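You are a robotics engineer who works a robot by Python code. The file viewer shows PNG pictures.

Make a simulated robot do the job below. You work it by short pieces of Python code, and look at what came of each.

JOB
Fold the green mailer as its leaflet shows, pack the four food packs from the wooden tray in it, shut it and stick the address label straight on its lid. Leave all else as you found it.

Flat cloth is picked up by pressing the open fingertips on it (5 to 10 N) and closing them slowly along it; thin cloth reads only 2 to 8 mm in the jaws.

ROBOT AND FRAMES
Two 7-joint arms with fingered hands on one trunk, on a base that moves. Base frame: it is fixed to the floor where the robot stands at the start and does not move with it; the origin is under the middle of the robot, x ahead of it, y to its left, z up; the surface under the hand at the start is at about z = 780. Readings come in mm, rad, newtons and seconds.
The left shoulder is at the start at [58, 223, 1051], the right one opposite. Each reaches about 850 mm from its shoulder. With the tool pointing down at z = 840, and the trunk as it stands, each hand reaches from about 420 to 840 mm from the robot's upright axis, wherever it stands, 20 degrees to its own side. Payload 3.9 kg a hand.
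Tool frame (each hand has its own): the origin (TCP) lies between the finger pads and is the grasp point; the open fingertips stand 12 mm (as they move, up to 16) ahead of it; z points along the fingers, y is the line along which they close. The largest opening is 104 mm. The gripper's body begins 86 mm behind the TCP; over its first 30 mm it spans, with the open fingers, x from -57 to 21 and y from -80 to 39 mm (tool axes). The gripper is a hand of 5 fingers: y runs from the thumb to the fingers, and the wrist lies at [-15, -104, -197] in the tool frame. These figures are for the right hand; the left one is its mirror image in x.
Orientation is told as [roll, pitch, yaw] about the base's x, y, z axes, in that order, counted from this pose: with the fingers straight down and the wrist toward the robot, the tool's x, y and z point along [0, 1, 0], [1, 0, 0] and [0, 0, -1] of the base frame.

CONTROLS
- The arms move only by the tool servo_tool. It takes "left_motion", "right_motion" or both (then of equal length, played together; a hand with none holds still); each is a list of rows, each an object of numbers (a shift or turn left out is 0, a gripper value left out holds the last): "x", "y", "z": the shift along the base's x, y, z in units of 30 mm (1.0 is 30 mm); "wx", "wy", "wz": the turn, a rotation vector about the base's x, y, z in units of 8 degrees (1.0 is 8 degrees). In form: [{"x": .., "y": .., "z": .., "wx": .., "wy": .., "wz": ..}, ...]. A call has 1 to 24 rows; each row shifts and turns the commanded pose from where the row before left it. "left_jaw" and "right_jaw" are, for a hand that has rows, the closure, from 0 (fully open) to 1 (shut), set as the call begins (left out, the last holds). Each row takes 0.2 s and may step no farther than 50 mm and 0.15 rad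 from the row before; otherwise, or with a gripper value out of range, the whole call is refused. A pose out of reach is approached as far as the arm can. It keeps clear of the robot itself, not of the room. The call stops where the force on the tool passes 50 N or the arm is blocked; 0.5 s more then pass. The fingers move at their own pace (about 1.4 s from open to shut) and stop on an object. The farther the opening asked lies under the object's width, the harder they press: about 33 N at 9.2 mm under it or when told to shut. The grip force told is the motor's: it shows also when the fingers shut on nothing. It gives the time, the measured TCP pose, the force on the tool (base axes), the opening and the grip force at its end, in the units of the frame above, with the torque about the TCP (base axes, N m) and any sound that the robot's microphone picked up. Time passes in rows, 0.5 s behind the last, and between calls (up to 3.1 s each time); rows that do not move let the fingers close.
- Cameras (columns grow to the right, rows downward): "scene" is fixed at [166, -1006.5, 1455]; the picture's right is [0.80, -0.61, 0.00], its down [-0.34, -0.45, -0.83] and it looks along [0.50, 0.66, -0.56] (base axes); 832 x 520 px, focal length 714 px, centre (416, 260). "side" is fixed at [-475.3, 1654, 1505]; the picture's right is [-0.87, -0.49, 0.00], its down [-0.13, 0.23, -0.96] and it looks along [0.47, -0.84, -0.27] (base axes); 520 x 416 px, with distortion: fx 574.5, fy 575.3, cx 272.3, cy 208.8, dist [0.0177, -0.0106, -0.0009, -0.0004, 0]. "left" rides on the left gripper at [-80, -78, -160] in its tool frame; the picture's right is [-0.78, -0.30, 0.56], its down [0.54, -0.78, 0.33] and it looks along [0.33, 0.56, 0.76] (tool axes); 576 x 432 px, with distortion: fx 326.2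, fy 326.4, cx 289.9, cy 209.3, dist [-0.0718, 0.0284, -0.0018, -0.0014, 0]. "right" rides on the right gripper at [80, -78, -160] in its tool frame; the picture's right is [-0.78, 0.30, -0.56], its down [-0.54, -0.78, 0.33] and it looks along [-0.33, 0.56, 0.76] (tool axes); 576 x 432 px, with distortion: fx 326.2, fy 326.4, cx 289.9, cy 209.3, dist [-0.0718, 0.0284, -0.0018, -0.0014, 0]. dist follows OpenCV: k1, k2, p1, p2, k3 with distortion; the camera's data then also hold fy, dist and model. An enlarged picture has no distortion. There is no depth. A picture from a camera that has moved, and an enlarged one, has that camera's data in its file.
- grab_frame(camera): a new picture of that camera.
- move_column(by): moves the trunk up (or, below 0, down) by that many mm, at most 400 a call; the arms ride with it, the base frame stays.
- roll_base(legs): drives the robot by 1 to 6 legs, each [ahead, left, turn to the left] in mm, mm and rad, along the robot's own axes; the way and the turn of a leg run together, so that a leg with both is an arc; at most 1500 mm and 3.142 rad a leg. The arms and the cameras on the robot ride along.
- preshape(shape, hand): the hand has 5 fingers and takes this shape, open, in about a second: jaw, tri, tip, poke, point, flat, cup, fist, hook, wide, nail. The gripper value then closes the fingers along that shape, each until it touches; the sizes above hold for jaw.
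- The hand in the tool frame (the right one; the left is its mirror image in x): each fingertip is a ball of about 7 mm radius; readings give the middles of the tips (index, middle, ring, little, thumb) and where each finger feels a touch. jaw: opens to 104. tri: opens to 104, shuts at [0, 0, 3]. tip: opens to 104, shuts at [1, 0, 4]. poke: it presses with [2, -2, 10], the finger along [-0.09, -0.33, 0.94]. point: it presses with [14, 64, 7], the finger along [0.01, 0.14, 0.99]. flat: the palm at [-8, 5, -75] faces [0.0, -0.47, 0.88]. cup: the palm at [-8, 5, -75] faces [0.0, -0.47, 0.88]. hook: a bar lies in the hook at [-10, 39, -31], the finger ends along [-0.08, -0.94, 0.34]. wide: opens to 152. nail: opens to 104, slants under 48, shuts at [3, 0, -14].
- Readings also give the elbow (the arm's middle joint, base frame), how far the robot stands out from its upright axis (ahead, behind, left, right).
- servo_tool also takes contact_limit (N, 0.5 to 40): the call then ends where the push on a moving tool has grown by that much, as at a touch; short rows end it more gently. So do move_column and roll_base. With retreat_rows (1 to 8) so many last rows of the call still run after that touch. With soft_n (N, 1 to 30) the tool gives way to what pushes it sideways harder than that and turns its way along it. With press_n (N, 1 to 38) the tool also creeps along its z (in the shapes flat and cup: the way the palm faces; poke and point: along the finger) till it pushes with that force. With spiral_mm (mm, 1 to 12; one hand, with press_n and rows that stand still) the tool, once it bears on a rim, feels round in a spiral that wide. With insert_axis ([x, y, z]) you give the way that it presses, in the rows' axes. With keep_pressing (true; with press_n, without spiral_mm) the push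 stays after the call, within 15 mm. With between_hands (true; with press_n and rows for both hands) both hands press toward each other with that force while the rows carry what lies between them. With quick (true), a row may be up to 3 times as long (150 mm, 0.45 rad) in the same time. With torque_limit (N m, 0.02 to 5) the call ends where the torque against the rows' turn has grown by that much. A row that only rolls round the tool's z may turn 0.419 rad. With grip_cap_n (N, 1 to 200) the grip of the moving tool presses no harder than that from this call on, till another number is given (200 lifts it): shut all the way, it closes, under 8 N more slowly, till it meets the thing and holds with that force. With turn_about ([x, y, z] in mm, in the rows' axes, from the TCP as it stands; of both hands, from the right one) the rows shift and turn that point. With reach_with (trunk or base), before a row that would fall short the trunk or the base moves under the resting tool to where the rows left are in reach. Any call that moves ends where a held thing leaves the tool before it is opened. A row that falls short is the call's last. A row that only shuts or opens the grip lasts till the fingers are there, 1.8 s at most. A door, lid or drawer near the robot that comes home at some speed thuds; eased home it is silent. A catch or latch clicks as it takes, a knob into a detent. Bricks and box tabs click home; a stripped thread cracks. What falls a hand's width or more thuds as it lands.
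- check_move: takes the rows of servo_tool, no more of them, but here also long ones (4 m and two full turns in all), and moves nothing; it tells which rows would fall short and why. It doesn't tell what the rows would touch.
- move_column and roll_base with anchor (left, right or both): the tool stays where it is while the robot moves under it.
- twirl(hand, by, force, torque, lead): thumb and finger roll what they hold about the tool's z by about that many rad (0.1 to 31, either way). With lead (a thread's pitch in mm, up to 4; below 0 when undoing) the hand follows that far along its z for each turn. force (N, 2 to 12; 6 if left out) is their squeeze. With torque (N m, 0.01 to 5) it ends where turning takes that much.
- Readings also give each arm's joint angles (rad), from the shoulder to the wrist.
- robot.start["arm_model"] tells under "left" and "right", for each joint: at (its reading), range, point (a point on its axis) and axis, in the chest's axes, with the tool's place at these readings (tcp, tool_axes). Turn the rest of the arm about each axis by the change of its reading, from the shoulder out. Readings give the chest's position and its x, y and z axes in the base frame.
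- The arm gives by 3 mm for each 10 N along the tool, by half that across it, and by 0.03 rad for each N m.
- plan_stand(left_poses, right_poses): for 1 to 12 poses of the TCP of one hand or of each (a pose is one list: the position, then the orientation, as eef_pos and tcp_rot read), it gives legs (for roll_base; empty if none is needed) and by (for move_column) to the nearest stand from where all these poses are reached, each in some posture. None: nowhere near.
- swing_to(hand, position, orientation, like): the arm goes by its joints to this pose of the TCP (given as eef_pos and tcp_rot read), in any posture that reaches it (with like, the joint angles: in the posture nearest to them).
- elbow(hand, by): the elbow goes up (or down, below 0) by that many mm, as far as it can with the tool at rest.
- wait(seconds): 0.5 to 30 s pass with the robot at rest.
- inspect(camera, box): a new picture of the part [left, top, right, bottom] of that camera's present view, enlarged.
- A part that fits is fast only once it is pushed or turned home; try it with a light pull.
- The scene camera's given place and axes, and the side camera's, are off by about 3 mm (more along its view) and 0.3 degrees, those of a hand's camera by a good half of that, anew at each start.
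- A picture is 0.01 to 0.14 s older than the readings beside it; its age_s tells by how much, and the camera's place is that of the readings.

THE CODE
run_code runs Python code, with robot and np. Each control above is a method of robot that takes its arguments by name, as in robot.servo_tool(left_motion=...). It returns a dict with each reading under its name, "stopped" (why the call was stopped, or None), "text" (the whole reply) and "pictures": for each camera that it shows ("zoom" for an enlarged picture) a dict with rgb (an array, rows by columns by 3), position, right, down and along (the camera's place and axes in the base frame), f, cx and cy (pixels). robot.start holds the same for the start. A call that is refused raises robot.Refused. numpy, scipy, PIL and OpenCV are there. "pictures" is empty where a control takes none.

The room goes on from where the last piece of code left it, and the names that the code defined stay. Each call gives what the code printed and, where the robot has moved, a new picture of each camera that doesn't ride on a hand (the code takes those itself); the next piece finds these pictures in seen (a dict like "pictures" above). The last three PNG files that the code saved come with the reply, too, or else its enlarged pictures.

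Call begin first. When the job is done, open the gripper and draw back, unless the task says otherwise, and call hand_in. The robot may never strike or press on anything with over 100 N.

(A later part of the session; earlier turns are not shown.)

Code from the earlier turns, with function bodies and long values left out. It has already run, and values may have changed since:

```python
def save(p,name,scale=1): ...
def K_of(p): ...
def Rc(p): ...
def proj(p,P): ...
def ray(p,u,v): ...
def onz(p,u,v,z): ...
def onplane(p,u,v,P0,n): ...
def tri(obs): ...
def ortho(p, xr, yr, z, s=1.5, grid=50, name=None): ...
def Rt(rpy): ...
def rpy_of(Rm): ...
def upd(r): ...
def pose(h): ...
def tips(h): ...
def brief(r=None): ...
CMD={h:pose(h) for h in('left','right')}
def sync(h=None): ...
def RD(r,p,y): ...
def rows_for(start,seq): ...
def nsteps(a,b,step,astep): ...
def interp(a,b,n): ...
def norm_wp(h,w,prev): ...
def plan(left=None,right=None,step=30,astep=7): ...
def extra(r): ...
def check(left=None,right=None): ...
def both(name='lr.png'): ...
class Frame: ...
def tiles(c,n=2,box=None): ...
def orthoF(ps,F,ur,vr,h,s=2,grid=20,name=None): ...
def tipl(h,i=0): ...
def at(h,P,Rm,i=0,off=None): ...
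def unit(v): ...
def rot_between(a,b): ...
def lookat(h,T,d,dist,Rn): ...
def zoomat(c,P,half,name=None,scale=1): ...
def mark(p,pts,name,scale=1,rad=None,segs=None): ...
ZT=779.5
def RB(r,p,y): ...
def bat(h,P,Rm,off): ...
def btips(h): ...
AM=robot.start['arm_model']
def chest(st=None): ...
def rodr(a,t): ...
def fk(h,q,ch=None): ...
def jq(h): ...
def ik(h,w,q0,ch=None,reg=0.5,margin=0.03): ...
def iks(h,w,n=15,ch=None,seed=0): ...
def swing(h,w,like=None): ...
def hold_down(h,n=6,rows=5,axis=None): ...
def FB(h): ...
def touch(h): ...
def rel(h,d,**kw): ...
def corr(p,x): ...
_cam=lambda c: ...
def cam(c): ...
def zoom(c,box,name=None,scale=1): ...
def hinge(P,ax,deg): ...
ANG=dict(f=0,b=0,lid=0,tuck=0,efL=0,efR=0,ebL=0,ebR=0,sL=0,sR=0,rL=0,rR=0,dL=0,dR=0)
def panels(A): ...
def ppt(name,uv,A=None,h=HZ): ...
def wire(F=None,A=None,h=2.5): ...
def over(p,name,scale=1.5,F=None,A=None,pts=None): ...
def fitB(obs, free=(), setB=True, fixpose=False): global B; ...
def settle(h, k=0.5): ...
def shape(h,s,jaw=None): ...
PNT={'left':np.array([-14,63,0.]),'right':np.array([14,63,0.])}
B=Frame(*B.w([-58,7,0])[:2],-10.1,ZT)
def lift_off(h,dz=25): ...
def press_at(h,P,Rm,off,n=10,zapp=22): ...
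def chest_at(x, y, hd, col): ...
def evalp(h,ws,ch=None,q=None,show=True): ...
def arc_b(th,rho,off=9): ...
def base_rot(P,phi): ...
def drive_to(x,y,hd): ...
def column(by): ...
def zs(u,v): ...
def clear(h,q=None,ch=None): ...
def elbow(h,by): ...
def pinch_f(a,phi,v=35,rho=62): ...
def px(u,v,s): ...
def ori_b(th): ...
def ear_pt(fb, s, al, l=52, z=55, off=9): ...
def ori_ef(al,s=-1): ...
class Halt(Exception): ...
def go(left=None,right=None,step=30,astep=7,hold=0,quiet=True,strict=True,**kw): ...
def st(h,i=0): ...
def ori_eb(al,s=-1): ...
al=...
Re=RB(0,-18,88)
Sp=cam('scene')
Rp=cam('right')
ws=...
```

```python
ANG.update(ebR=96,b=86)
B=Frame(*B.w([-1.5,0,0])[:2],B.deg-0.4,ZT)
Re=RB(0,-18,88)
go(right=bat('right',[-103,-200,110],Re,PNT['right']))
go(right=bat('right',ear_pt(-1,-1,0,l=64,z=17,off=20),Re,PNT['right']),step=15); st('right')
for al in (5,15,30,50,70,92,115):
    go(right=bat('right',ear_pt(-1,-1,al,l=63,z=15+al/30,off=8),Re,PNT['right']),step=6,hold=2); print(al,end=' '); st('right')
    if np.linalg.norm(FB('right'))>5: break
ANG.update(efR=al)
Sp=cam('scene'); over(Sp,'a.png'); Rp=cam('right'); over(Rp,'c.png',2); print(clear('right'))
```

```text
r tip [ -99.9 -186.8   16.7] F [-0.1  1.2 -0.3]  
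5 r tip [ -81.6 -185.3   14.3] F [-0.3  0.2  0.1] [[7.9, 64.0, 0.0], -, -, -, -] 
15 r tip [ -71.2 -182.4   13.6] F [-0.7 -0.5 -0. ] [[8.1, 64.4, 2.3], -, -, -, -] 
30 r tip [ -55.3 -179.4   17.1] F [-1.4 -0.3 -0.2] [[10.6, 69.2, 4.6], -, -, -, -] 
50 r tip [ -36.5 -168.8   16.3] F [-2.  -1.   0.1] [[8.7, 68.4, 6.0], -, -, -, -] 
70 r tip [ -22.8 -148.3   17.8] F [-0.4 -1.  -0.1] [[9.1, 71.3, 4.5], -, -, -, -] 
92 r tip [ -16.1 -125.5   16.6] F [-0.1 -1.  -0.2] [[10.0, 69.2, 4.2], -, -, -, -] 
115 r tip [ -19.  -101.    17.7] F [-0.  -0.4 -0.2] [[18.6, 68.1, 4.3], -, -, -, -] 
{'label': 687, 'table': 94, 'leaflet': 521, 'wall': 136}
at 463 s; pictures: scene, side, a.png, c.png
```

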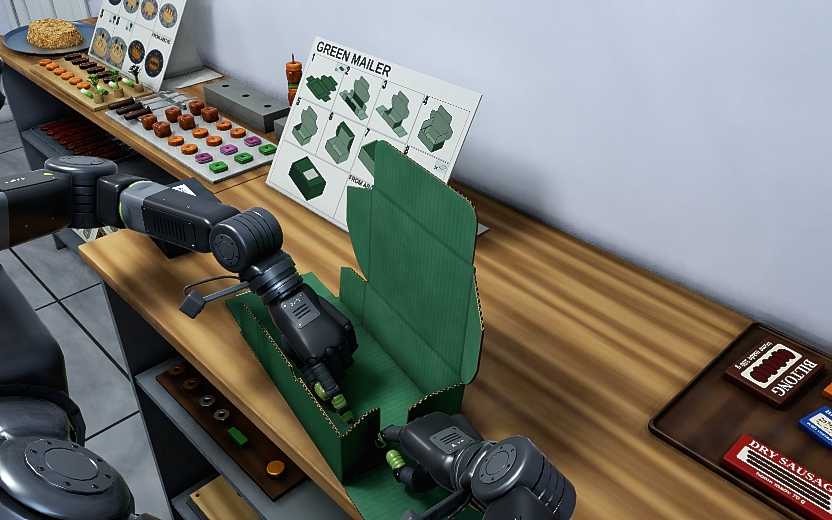

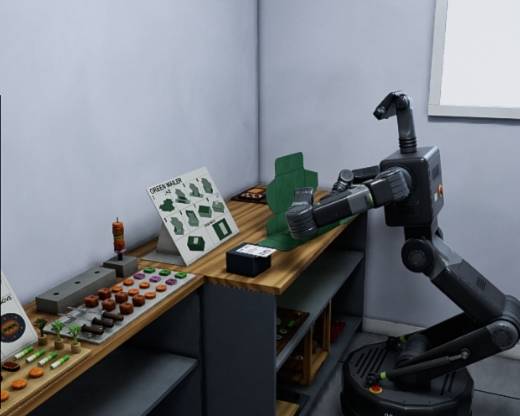

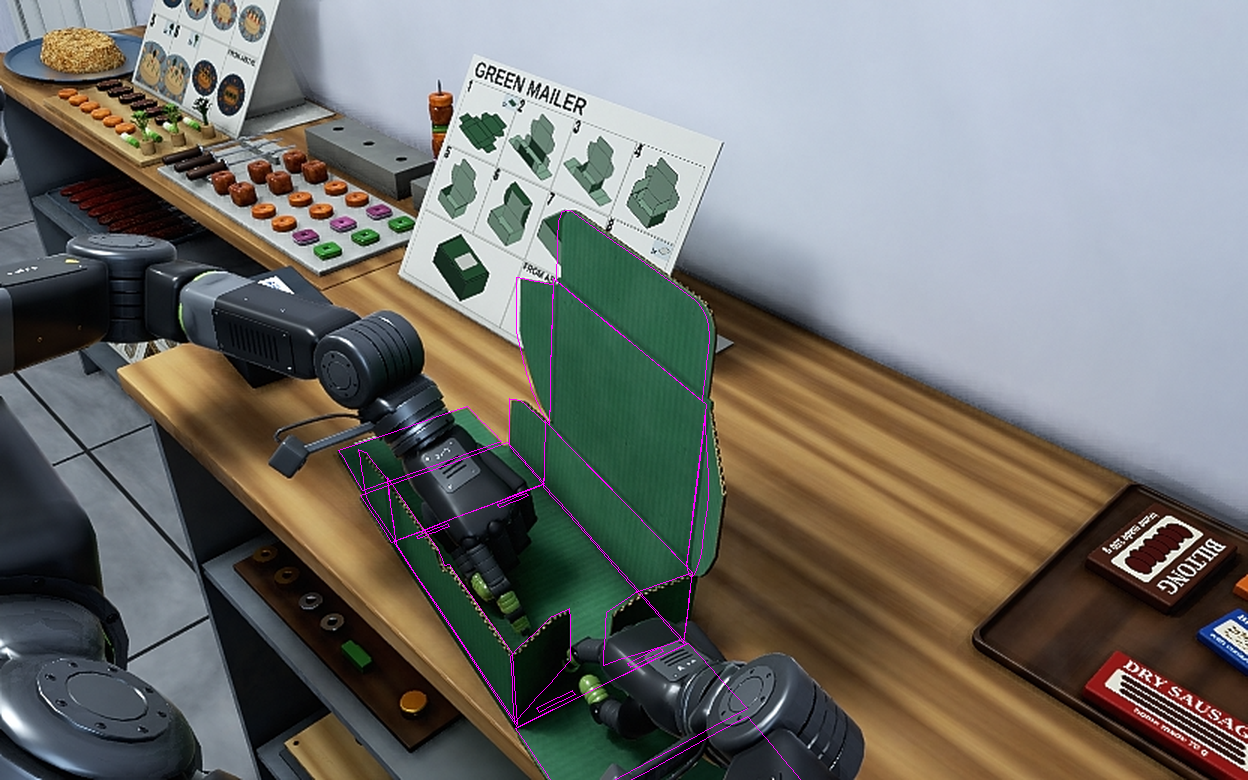

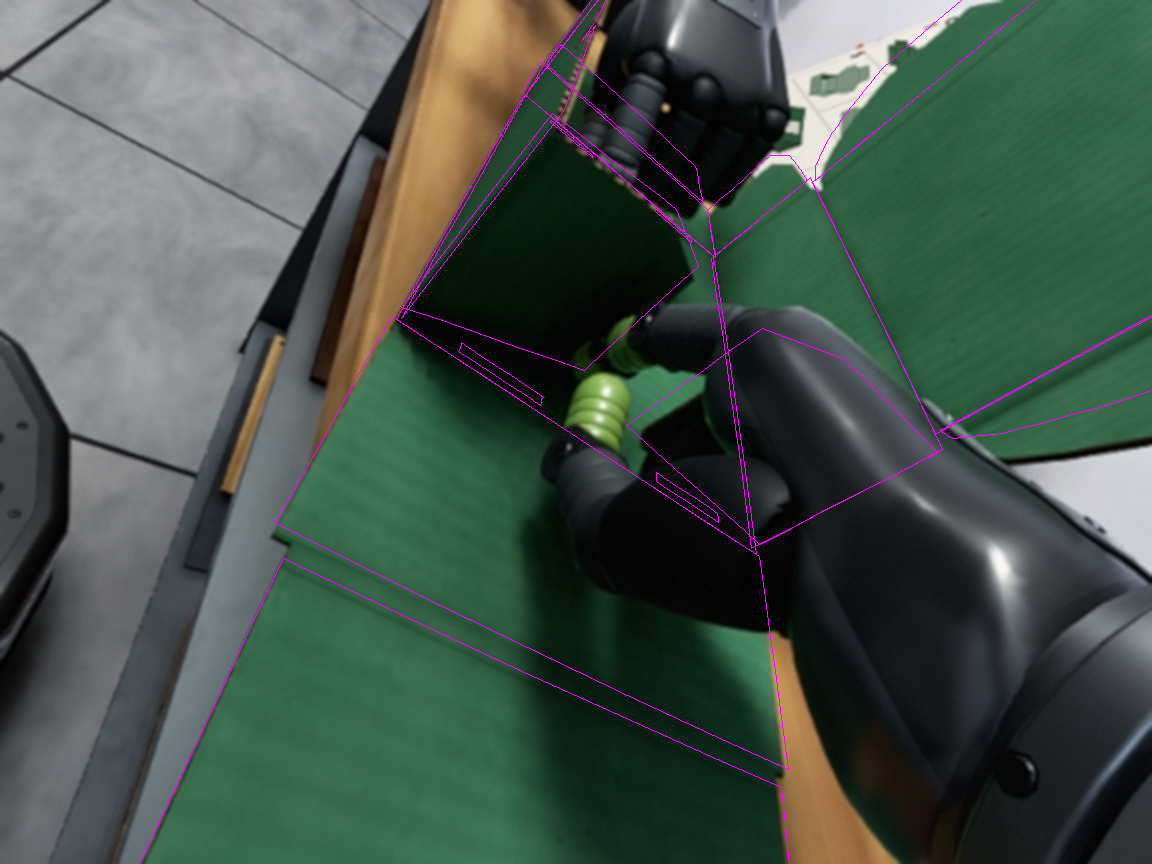

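```python
upd(robot.wait(seconds=16)); st('right')
for al in (104,94,80):
    go(right=bat('right',ear_pt(-1,-1,al,l=63,z=18,off=8),Re,PNT['right']),step=6,hold=2); print(al,end=' '); st('right')
go(right=[bat('right',[-20,-200,30],Re,PNT['right']),bat('right',[-30,-215,130],Re,PNT['right'])],step=20)
def lift_off(h,dz=25):
    import io,contextlib
    with contextlib.redirect_stdout(io.StringIO()):
        go(**{h:(CMD[h][0]+[0,0,dz],CMD[h][1])},hold=1,step=12)
    sync(h)
lift_off('left',28)
go(left=bat('left',[-30,-20,125],CMD['left'][1],PNT['left']),step=20)
ReL=RB(0,-18,-88)
go(left=bat('left',[-30,215,140],ReL,PNT['left'])); print(clear('left'))
ANG.update(efR=95)
Sp=cam('scene'); over(Sp,'a.png'); Rp=cam('right'); over(Rp,'c.png',2); Lp=cam('left'); over(Lp,'b.png',2)
```

```text
r tip [ -18.7 -102.1   17.3] F [ 0.2 -0.4 -0. ] [[19.2, 68.1, 4.2], -, -, -, -] 
104 r tip [ -16.3 -112.2   17.8] F [ 0.2 -0.3  0.2]  
94 r tip [ -15.4 -124.1   17.8] F [-0.2 -0.2 -0. ]  
80 r tip [ -18.6 -138.    17.5] F [ 0.5 -0.3  0.3]  
{'label': 103, 'table': 167, 'leaflet': 219, 'wall': 895}
at 491 s; pictures: scene, side, a.png, c.png, b.png
```

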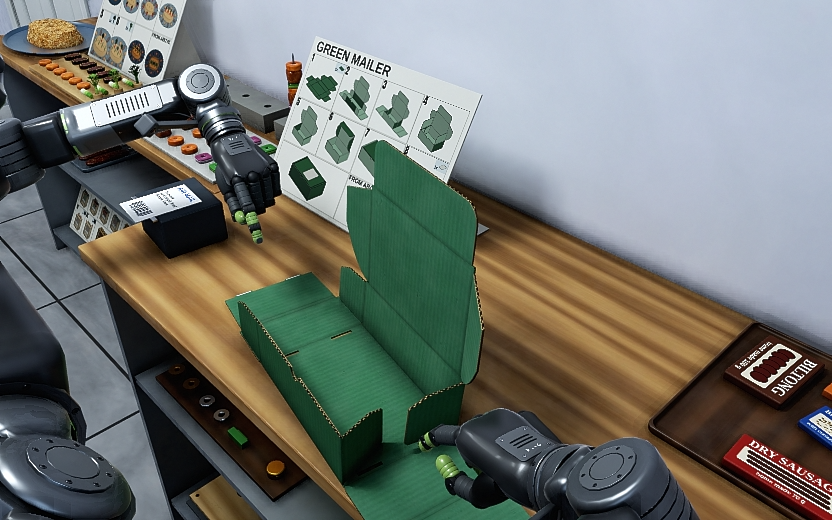

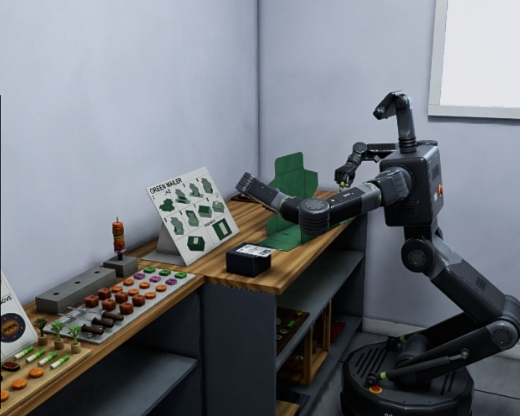

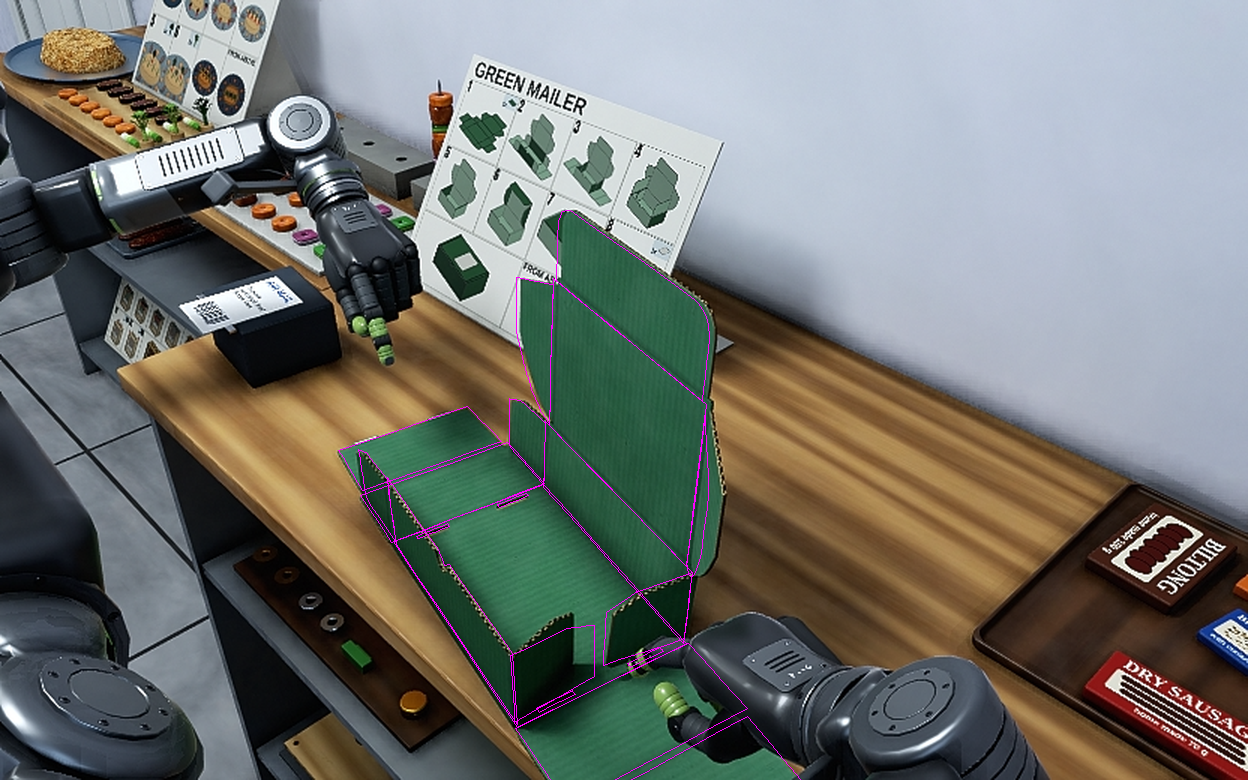

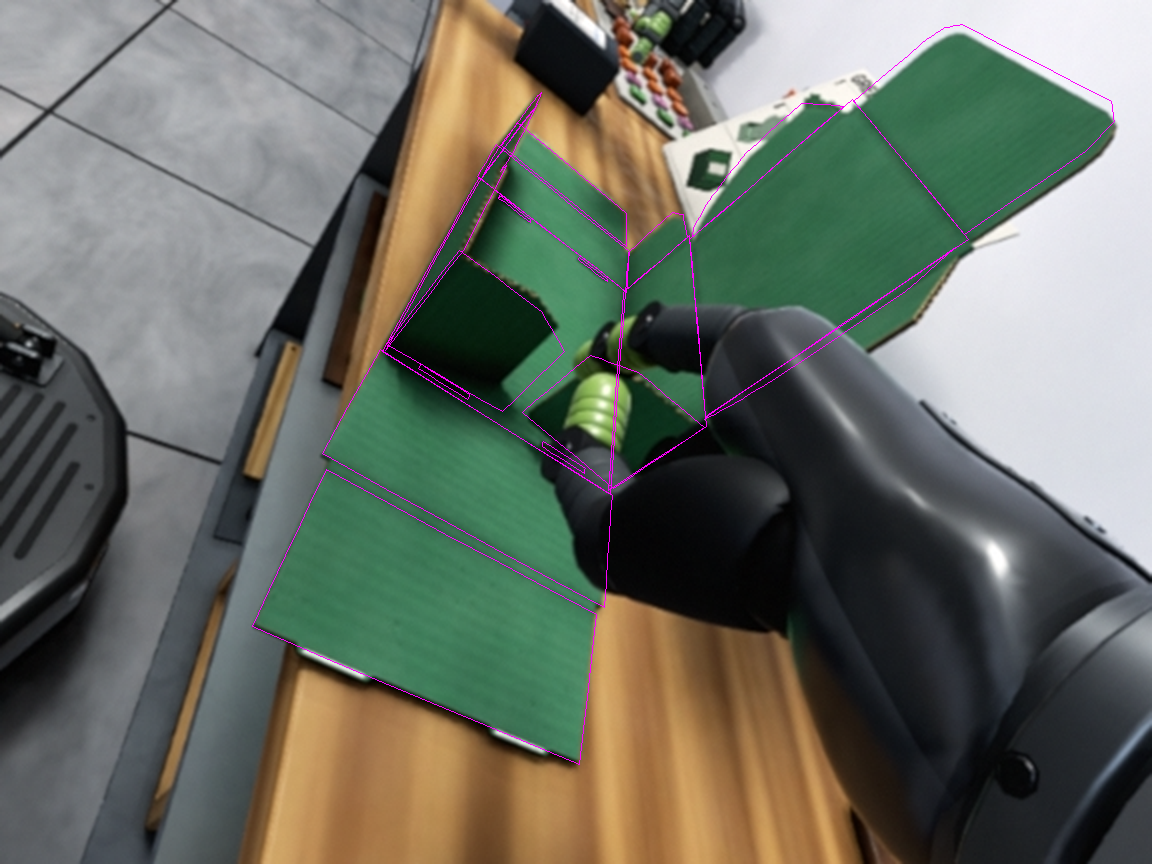

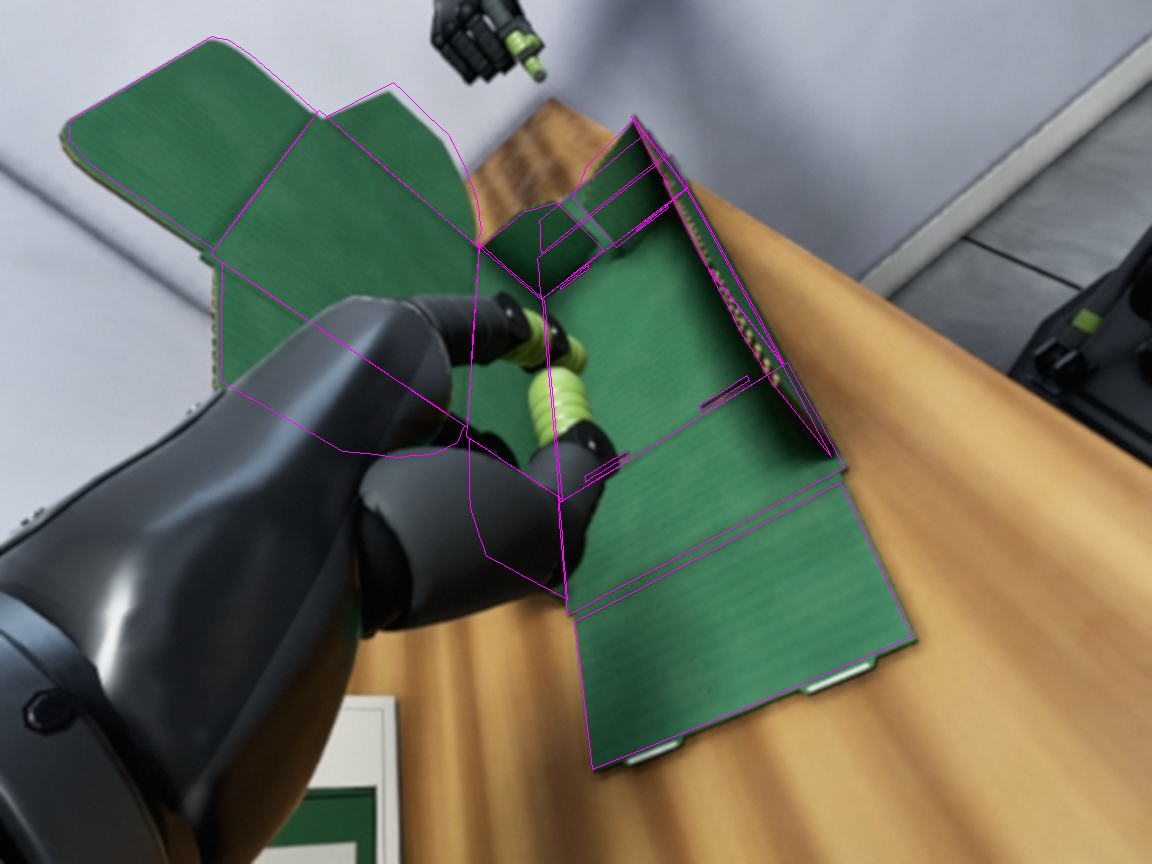

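```python
ANG.update(efR=111,dR=25,b=85.5)
RRq=RB(-14,-5,82)
go(right=[bat('right',[-35,-200,135],RRq,PNT['right']),bat('right',[-28,15,125],RRq,PNT['right'])])
press_at('right',[-28,15],RRq,PNT['right'],16,zapp=25); print(clear('right'))
def predict(h,ws):
    q=jq(h); rg=np.array(AM[h]['range'])
    for w in ws:
        q,e=ik(h,w,q,reg=3); q,e=ik(h,w,q); pts=fk(h,q)[2]
        print('  ',h[0],'err',round(e,1),'marg',round(np.min(np.minimum(q-rg[:,0],rg[:,1]-q)),2),'elb',pts[3].round(),'wr',pts[5].round(),clear(h,q))
def ori_eb(al,s=-1): return RB(0,np.interp(al,[0,116],[-20,-20]),-s*np.interp(al,[0,60,116],[95,85,65]))
ws=[bat('left',[70,250,110],ori_eb(0,1),PNT['left']),bat('left',[100,235,40],ori_eb(0,1),PNT['left']),bat('left',ear_pt(1,1,0,l=64,z=16,off=16),ori_eb(0,1),PNT['left'])]+[bat('left',ear_pt(1,1,a,l=63,z=17,off=8),ori_eb(a,1),PNT['left']) for a in (30,60,90,116)]
print(check(left=ws)); predict('left',ws)
Sp=cam('scene'); over(Sp,'a.png')
```

```text
hold right [-28.1  15.7   9.3] [-0.95, -4.05, 11.22] left_mean force: [-0.07, -0.23, 0.1] | right_mean force: [-0.95, -4.05, 11.22] | right_still pressing with: 16 | right_touch: [[17.3, 67.4, 3.5], -, -, -, -]
{'label': 563, 'table': 109, 'leaflet': 442, 'wall': 198}
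left hand would fall short: row 2, 3 (row 2: joint 4 at its end (1 is at the shoulder); short by 31.0 mm and 0.0 rad; another posture of the arm reaches the last pose; with reach_with the robot looks for a place from which the rows are in reach)
left fingertips at the last pose, as now bent (base frame): [[541.0, -323.0, 795.0], [535.0, -235.0, 825.0], [547.0, -226.0, 830.0], [558.0, -220.0, 834.0], [524.0, -287.0, 810.0]]
   l err 0.0 marg 0.17 elb [ 373.  -16. 1013.] wr [ 671.   39. 1018.] {'label': 95, 'table': 171, 'leaflet': 86, 'wall': 896}
   l err 11.8 marg 0.09 elb [ 405.  -84. 1002.] wr [686.  18. 951.] {'label': 62, 'table': 110, 'leaflet': 43, 'wall': 896}
   l err 0.0 marg 0.29 elb [398. -79. 977.] wr [692. -29. 924.] {'label': 59, 'table': 82, 'leaflet': 29, 'wall': 896}
   l err 0.0 marg 0.55 elb [332.  13. 950.] wr [632. -25. 925.] {'label': 25, 'table': 83, 'leaflet': 81, 'wall': 896}
   l err 0.0 marg 0.67 elb [295.  46. 945.] wr [585. -40. 925.] {'label': 18, 'table': 83, 'leaflet': 122, 'wall': 896}
   l err 0.0 marg 0.75 elb [259.  71. 947.] wr [527. -68. 925.] {'label': 21, 'table': 83, 'leaflet': 175, 'wall': 896}
   l err 0.0 marg 0.71 elb [249.  79. 951.] wr [ 491. -101.  925.] {'label': 34, 'table': 83, 'leaflet': 210, 'wall': 896}
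at 499 s; pictures: scene, side, a.png
```

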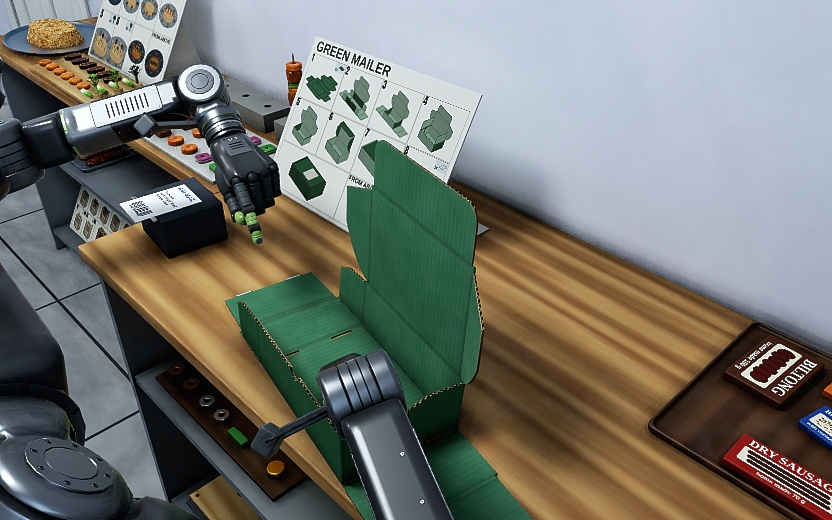

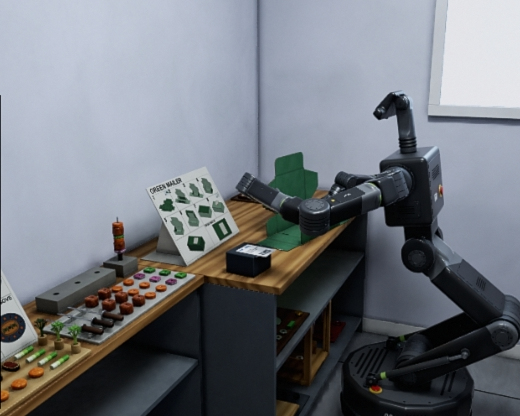

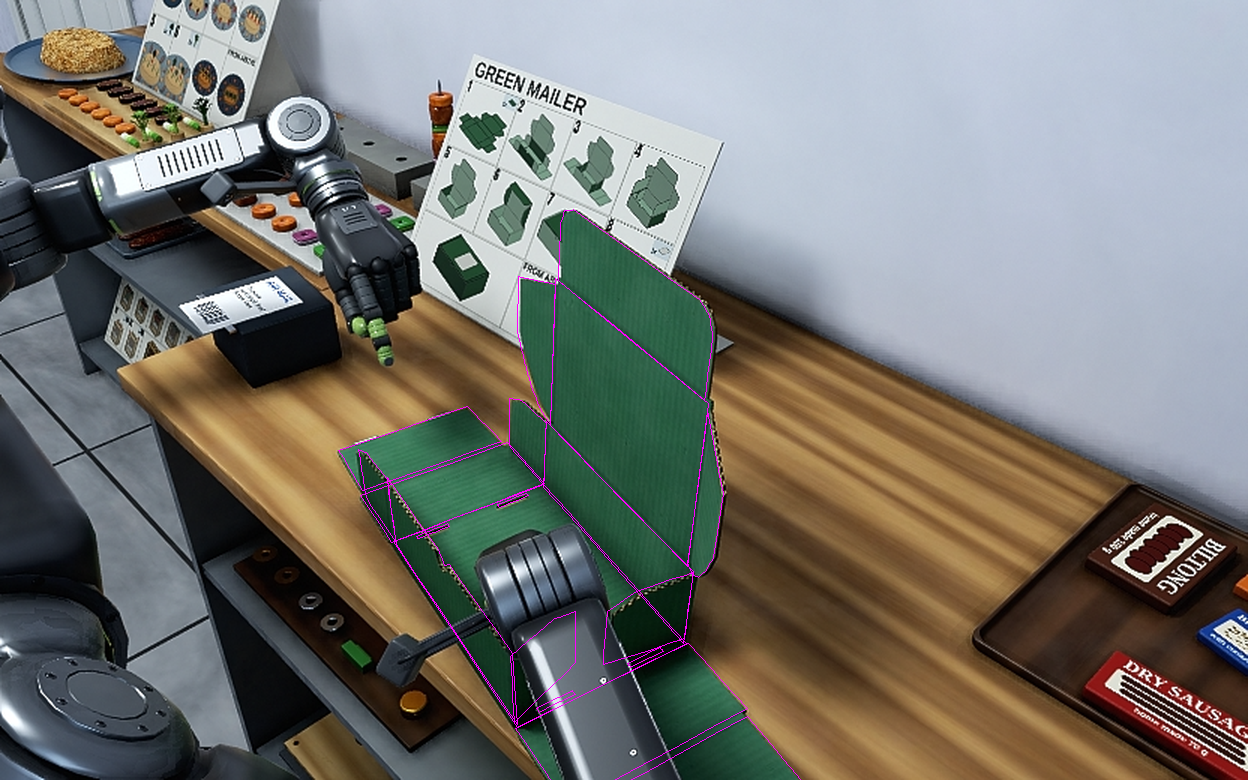

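```python
def ori_eb(al,s=-1): return RB(0,np.interp(al,[0,116],[-8,-12]),-s*np.interp(al,[0,60,116],[75,72,62]))
elbow('left',60)
ws=[bat('left',[70,240,120],ori_eb(0,1),PNT['left']),bat('left',[96,225,50],ori_eb(0,1),PNT['left']),bat('left',ear_pt(1,1,0,l=64,z=16,off=15),ori_eb(0,1),PNT['left'])]+[bat('left',ear_pt(1,1,a,l=63,z=17,off=8),ori_eb(a,1),PNT['left']) for a in (30,60,90,116)]
print(check(left=ws)); predict('left',ws)
go(left=ws[0]); print(clear('left'))
go(left=ws[1:3],step=15); st('left'); print(clear('left'))
for al in (10,22,35,55,75,95,114):
    go(left=bat('left',ear_pt(1,1,al,l=63,z=15+al/30,off=8),ori_eb(al,1),PNT['left']),step=6,hold=2); print(al,clear('left'),end=' '); st('left')
    if np.linalg.norm(FB('left'))>5 or clear('left')['label']<15: break
ANG.update(ebL=al)
Sp=cam('scene'); over(Sp,'a.png'); Lp=cam('left'); over(Lp,'c.png',2)
```

```text
left elbow [250.1, 99.1, 1055.2] {'label': 132, 'table': 212, 'leaflet': 220, 'wall': 895} right_still pressing with: 16
right_touch: [[16.8, 66.7, 5.2], -, -, -, -]
every row is in reach
left fingertips at the last pose, as now bent (base frame): [[541.0, -323.0, 796.0], [532.0, -240.0, 837.0], [545.0, -231.0, 842.0], [555.0, -225.0, 846.0], [523.0, -291.0, 815.0]]
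   l err 0.0 marg 0.53 elb [ 300.   66. 1068.] wr [ 598.    8. 1072.] {'label': 147, 'table': 226, 'leaflet': 179, 'wall': 895}
   l err 0.0 marg 0.53 elb [ 326.   43. 1037.] wr [ 622.   -9. 1002.] {'label': 90, 'table': 160, 'leaflet': 125, 'wall': 895}
   l err 0.0 marg 0.55 elb [ 333.   35. 1023.] wr [618. -50. 968.] {'label': 75, 'table': 126, 'leaflet': 116, 'wall': 895}
   l err 0.0 marg 0.58 elb [ 299.   65. 1026.] wr [573. -49. 965.] {'label': 70, 'table': 124, 'leaflet': 154, 'wall': 895}
   l err 0.0 marg 0.63 elb [ 280.   79. 1029.] wr [539. -64. 961.] {'label': 72, 'table': 120, 'leaflet': 183, 'wall': 895}
   l err 0.0 marg 0.73 elb [ 271.   85. 1034.] wr [505. -93. 958.] {'label': 78, 'table': 116, 'leaflet': 214, 'wall': 895}
   l err 0.0 marg 0.64 elb [ 280.   80. 1041.] wr [ 488. -123.  955.] {'label': 88, 'table': 113, 'leaflet': 230, 'wall': 895}
{'label': 148, 'table': 228, 'leaflet': 179, 'wall': 896}
l tip [ 93.  185.2  13.3] F [1.  0.6 1.2]  
{'label': 74, 'table': 126, 'leaflet': 116, 'wall': 896}
10 {'label': 72, 'table': 125, 'leaflet': 133, 'wall': 895} l tip [ 74.1 183.2  13.1] F [0.7 0.1 0.1] [[-21.0, 56.0, -29.2], -, -, -, -] 
22 {'label': 71, 'table': 124, 'leaflet': 147, 'wall': 895} l tip [ 64.  182.1  12.7] F [ 0.9 -0.1  0.1] [[-21.1, 59.8, -20.3], -, -, -, -] 
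35 {'label': 70, 'table': 122, 'leaflet': 160, 'wall': 895} l tip [ 49.8 176.7  15.1] F [ 1.3  0.5 -0.1] [[-21.0, 62.1, -16.1], -, -, -, -] 
55 {'label': 71, 'table': 121, 'leaflet': 180, 'wall': 895} l tip [ 32.4 163.4  17.4] F [1.  0.3 0. ] [[-19.1, 68.1, 4.4], -, -, -, -] 
75 {'label': 76, 'table': 119, 'leaflet': 202, 'wall': 896} l tip [ 21.3 145.3  17.4] F [ 0.2  1.  -0.1] [[-17.9, 67.9, 4.2], -, -, -, -] 
95 {'label': 82, 'table': 118, 'leaflet': 221, 'wall': 896} l tip [ 14.  124.   18.5] F [ 0.   0.7 -0.1] [[-19.2, 68.4, 5.7], -, -, -, -] 
114 {'label': 91, 'table': 116, 'leaflet': 230, 'wall': 895} l tip [ 19.2 101.9  18.5] F [-0.4  0.5  0. ] [[-9.9, 68.0, 5.8], -, -, -, -]
at 516 s; pictures: scene, side, a.png, c.png
```

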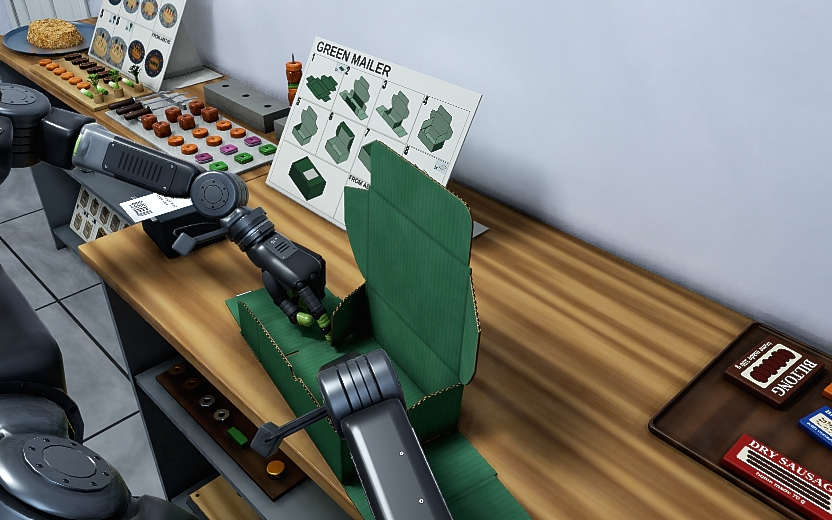

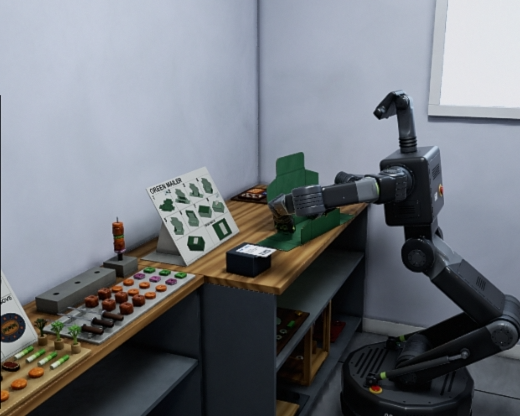

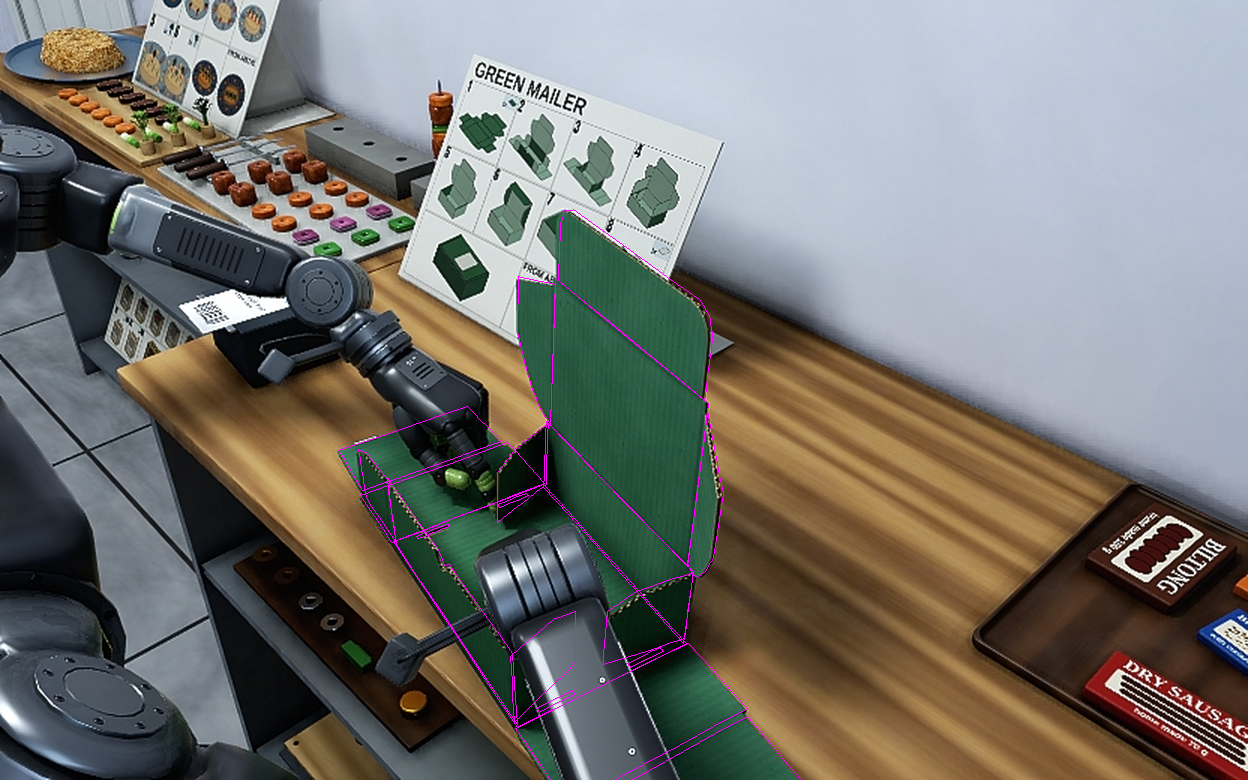

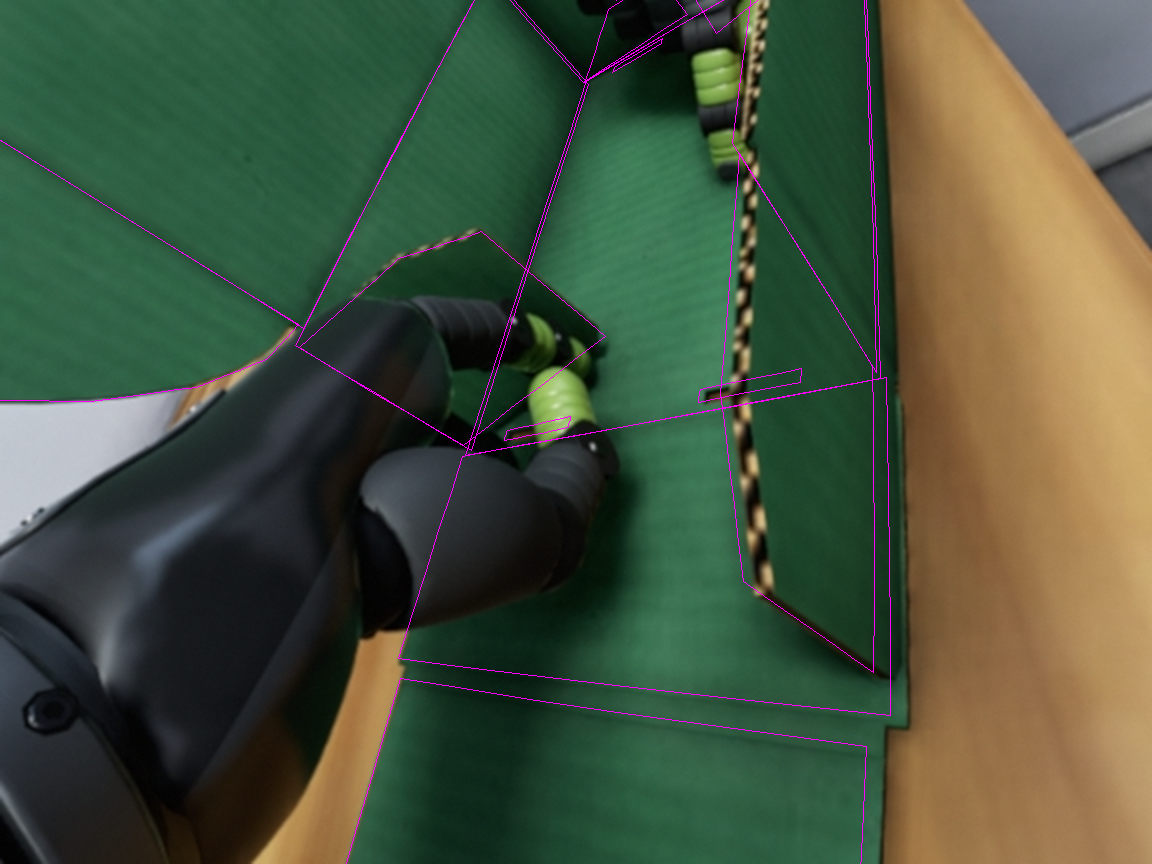

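```python
upd(robot.wait(seconds=16)); st('left')
for al in (100,80):
    go(left=bat('left',ear_pt(1,1,al,l=63,z=18,off=8),ori_eb(al,1),PNT['left']),step=6,hold=1); print(al,end=' '); st('left')
ReL=RB(0,-14,-86)
go(left=[bat('left',[5,200,35],ReL,PNT['left']),bat('left',[-20,215,110],ReL,PNT['left']),bat('left',[-103,200,110],ReL,PNT['left'])],step=20); print(clear('left'))
ws=[bat('left',ear_pt(-1,1,0,l=64,z=17,off=20),ReL,PNT['left'])]+[bat('left',ear_pt(-1,1,a,l=63,z=17,off=8),ReL,PNT['left']) for a in (30,60,90,116)]
print(check(left=ws)); predict('left',ws)
ANG.update(ebL=94); Lp=cam('left'); over(Lp,'c.png',2)
```

```text
l tip [ 20.4 100.4  19.1] F [-0.2  0.6  0. ] [[-9.7, 69.6, 5.0], -, -, -, -] 
100 l tip [ 17.5 117.   17.2] F [-0.3  0.6 -0.4]  
80 l tip [ 18.7 140.4  17.7] F [-0.   1.2 -1. ]  
{'label': 122, 'table': 201, 'leaflet': 287, 'wall': 896}
every row is in reach
left fingertips at the last pose, as now bent (base frame): [[502.0, -319.0, 796.0], [527.0, -239.0, 834.0], [542.0, -236.0, 840.0], [554.0, -234.0, 844.0], [498.0, -282.0, 814.0]]
   l err 0.0 marg 0.53 elb [ 203.  116. 1026.] wr [463. -19. 947.] {'label': 41, 'table': 106, 'leaflet': 237, 'wall': 896}
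   l err 0.0 marg 0.51 elb [ 241.  100. 1020.] wr [507. -28. 947.] {'label': 45, 'table': 106, 'leaflet': 199, 'wall': 896}
   l err 0.0 marg 0.51 elb [ 268.   85. 1016.] wr [531. -50. 947.] {'label': 55, 'table': 106, 'leaflet': 181, 'wall': 896}
   l err 0.0 marg 0.53 elb [ 288.   72. 1014.] wr [541. -82. 947.] {'label': 65, 'table': 106, 'leaflet': 176, 'wall': 896}
   l err 0.0 marg 0.56 elb [ 297.   65. 1014.] wr [ 535. -110.  947.] {'label': 71, 'table': 106, 'leaflet': 184, 'wall': 896}
at 538 s; pictures: scene, side, c.png
```

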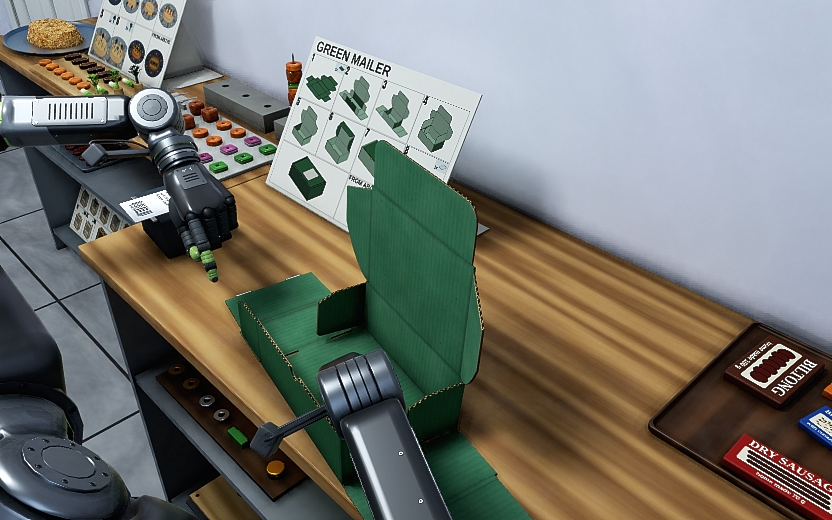

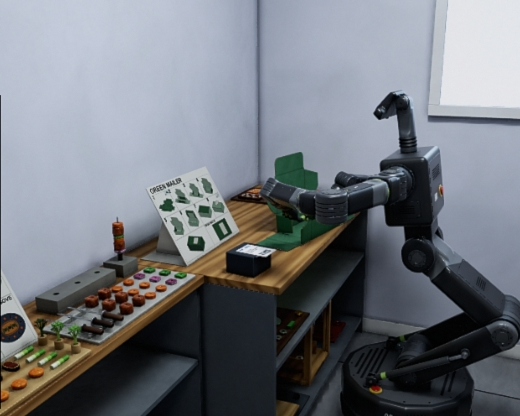

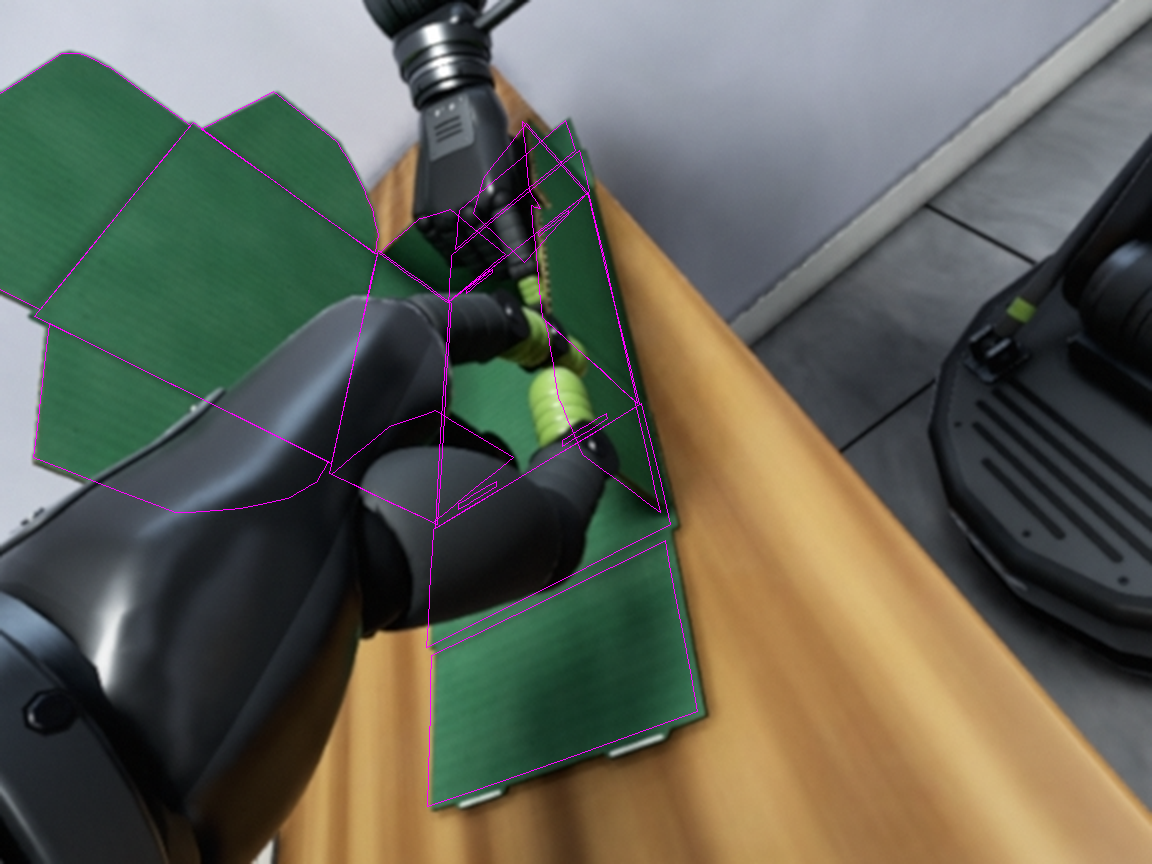

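```python
go(left=ws[0],step=15); st('left')
for al in (5,15,30,50,70,92,108):
    go(left=bat('left',ear_pt(-1,1,al,l=63,z=15+al/30,off=8),ReL,PNT['left']),step=6,hold=2); print(al,clear('left')['label'],end=' '); st('left')
    if np.linalg.norm(FB('left'))>5 or clear('left')['label']<15: break
upd(robot.wait(seconds=16)); st('left')
for al in (98,80):
    go(left=bat('left',ear_pt(-1,1,al,l=63,z=18,off=8),ReL,PNT['left']),step=6,hold=1); print(al,end=' '); st('left')
go(left=[bat('left',[-20,190,35],ReL,PNT['left']),bat('left',[40,215,130],RB(0,-5,-70),PNT['left'])],step=20,hold=3); print(clear('left'))
ANG.update(efL=92,ebL=88); Lp=cam('left'); over(Lp,'c.png',2); z=zoom('scene',[210,250,410,375]); over(z,'a.png')
```

```text
l tip [-100.3  184.6   15.7] F [-0.6 -1.3 -0.4]  
5 40 l tip [-82.2 184.   15.1] F [-0.4  0.2  0.3]  
15 41 l tip [-71.5 184.2  15.3] F [-0.6  0.2 -0.3] [[-8.4, 63.6, 0.9], -, -, -, -] 
30 44 l tip [-55.  178.   15.7] F [-1.3  0.3 -0.3] [[-10.9, 68.6, 4.7], -, -, -, -] 
50 50 l tip [-36.9 168.   15.9] F [-0.6  0.4 -0.2] [[-9.9, 69.3, 5.3], -, -, -, -] 
70 61 l tip [-22.6 148.8  18.5] F [-0.9  0.8  0.4] [[-10.3, 67.8, 4.9], -, -, -, -] 
92 69 l tip [-15.5 124.1  18.4] F [-0.1  0.5  0.1] [[-17.9, 68.4, 3.8], -, -, -, -] 
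108 73 l tip [-16.1 110.   16.4] F [0.  0.5 0.1] [[-17.8, 66.4, 6.3], -, -, -, -] 
l tip [-16.5 107.4  16.5] F [ 0.1  0.5 -0.1] [[-18.7, 68.8, 5.9], -, -, -, -] 
98 l tip [-13.7 117.7  18.6] F [-1.   0.5 -0.6]  
80 l tip [-18.2 139.7  19.3] F [-0.5 -0.9 -0.6]  
{'label': 162, 'table': 240, 'leaflet': 235, 'wall': 896}
at 571 s; pictures: scene, side, c.png, a.png
```

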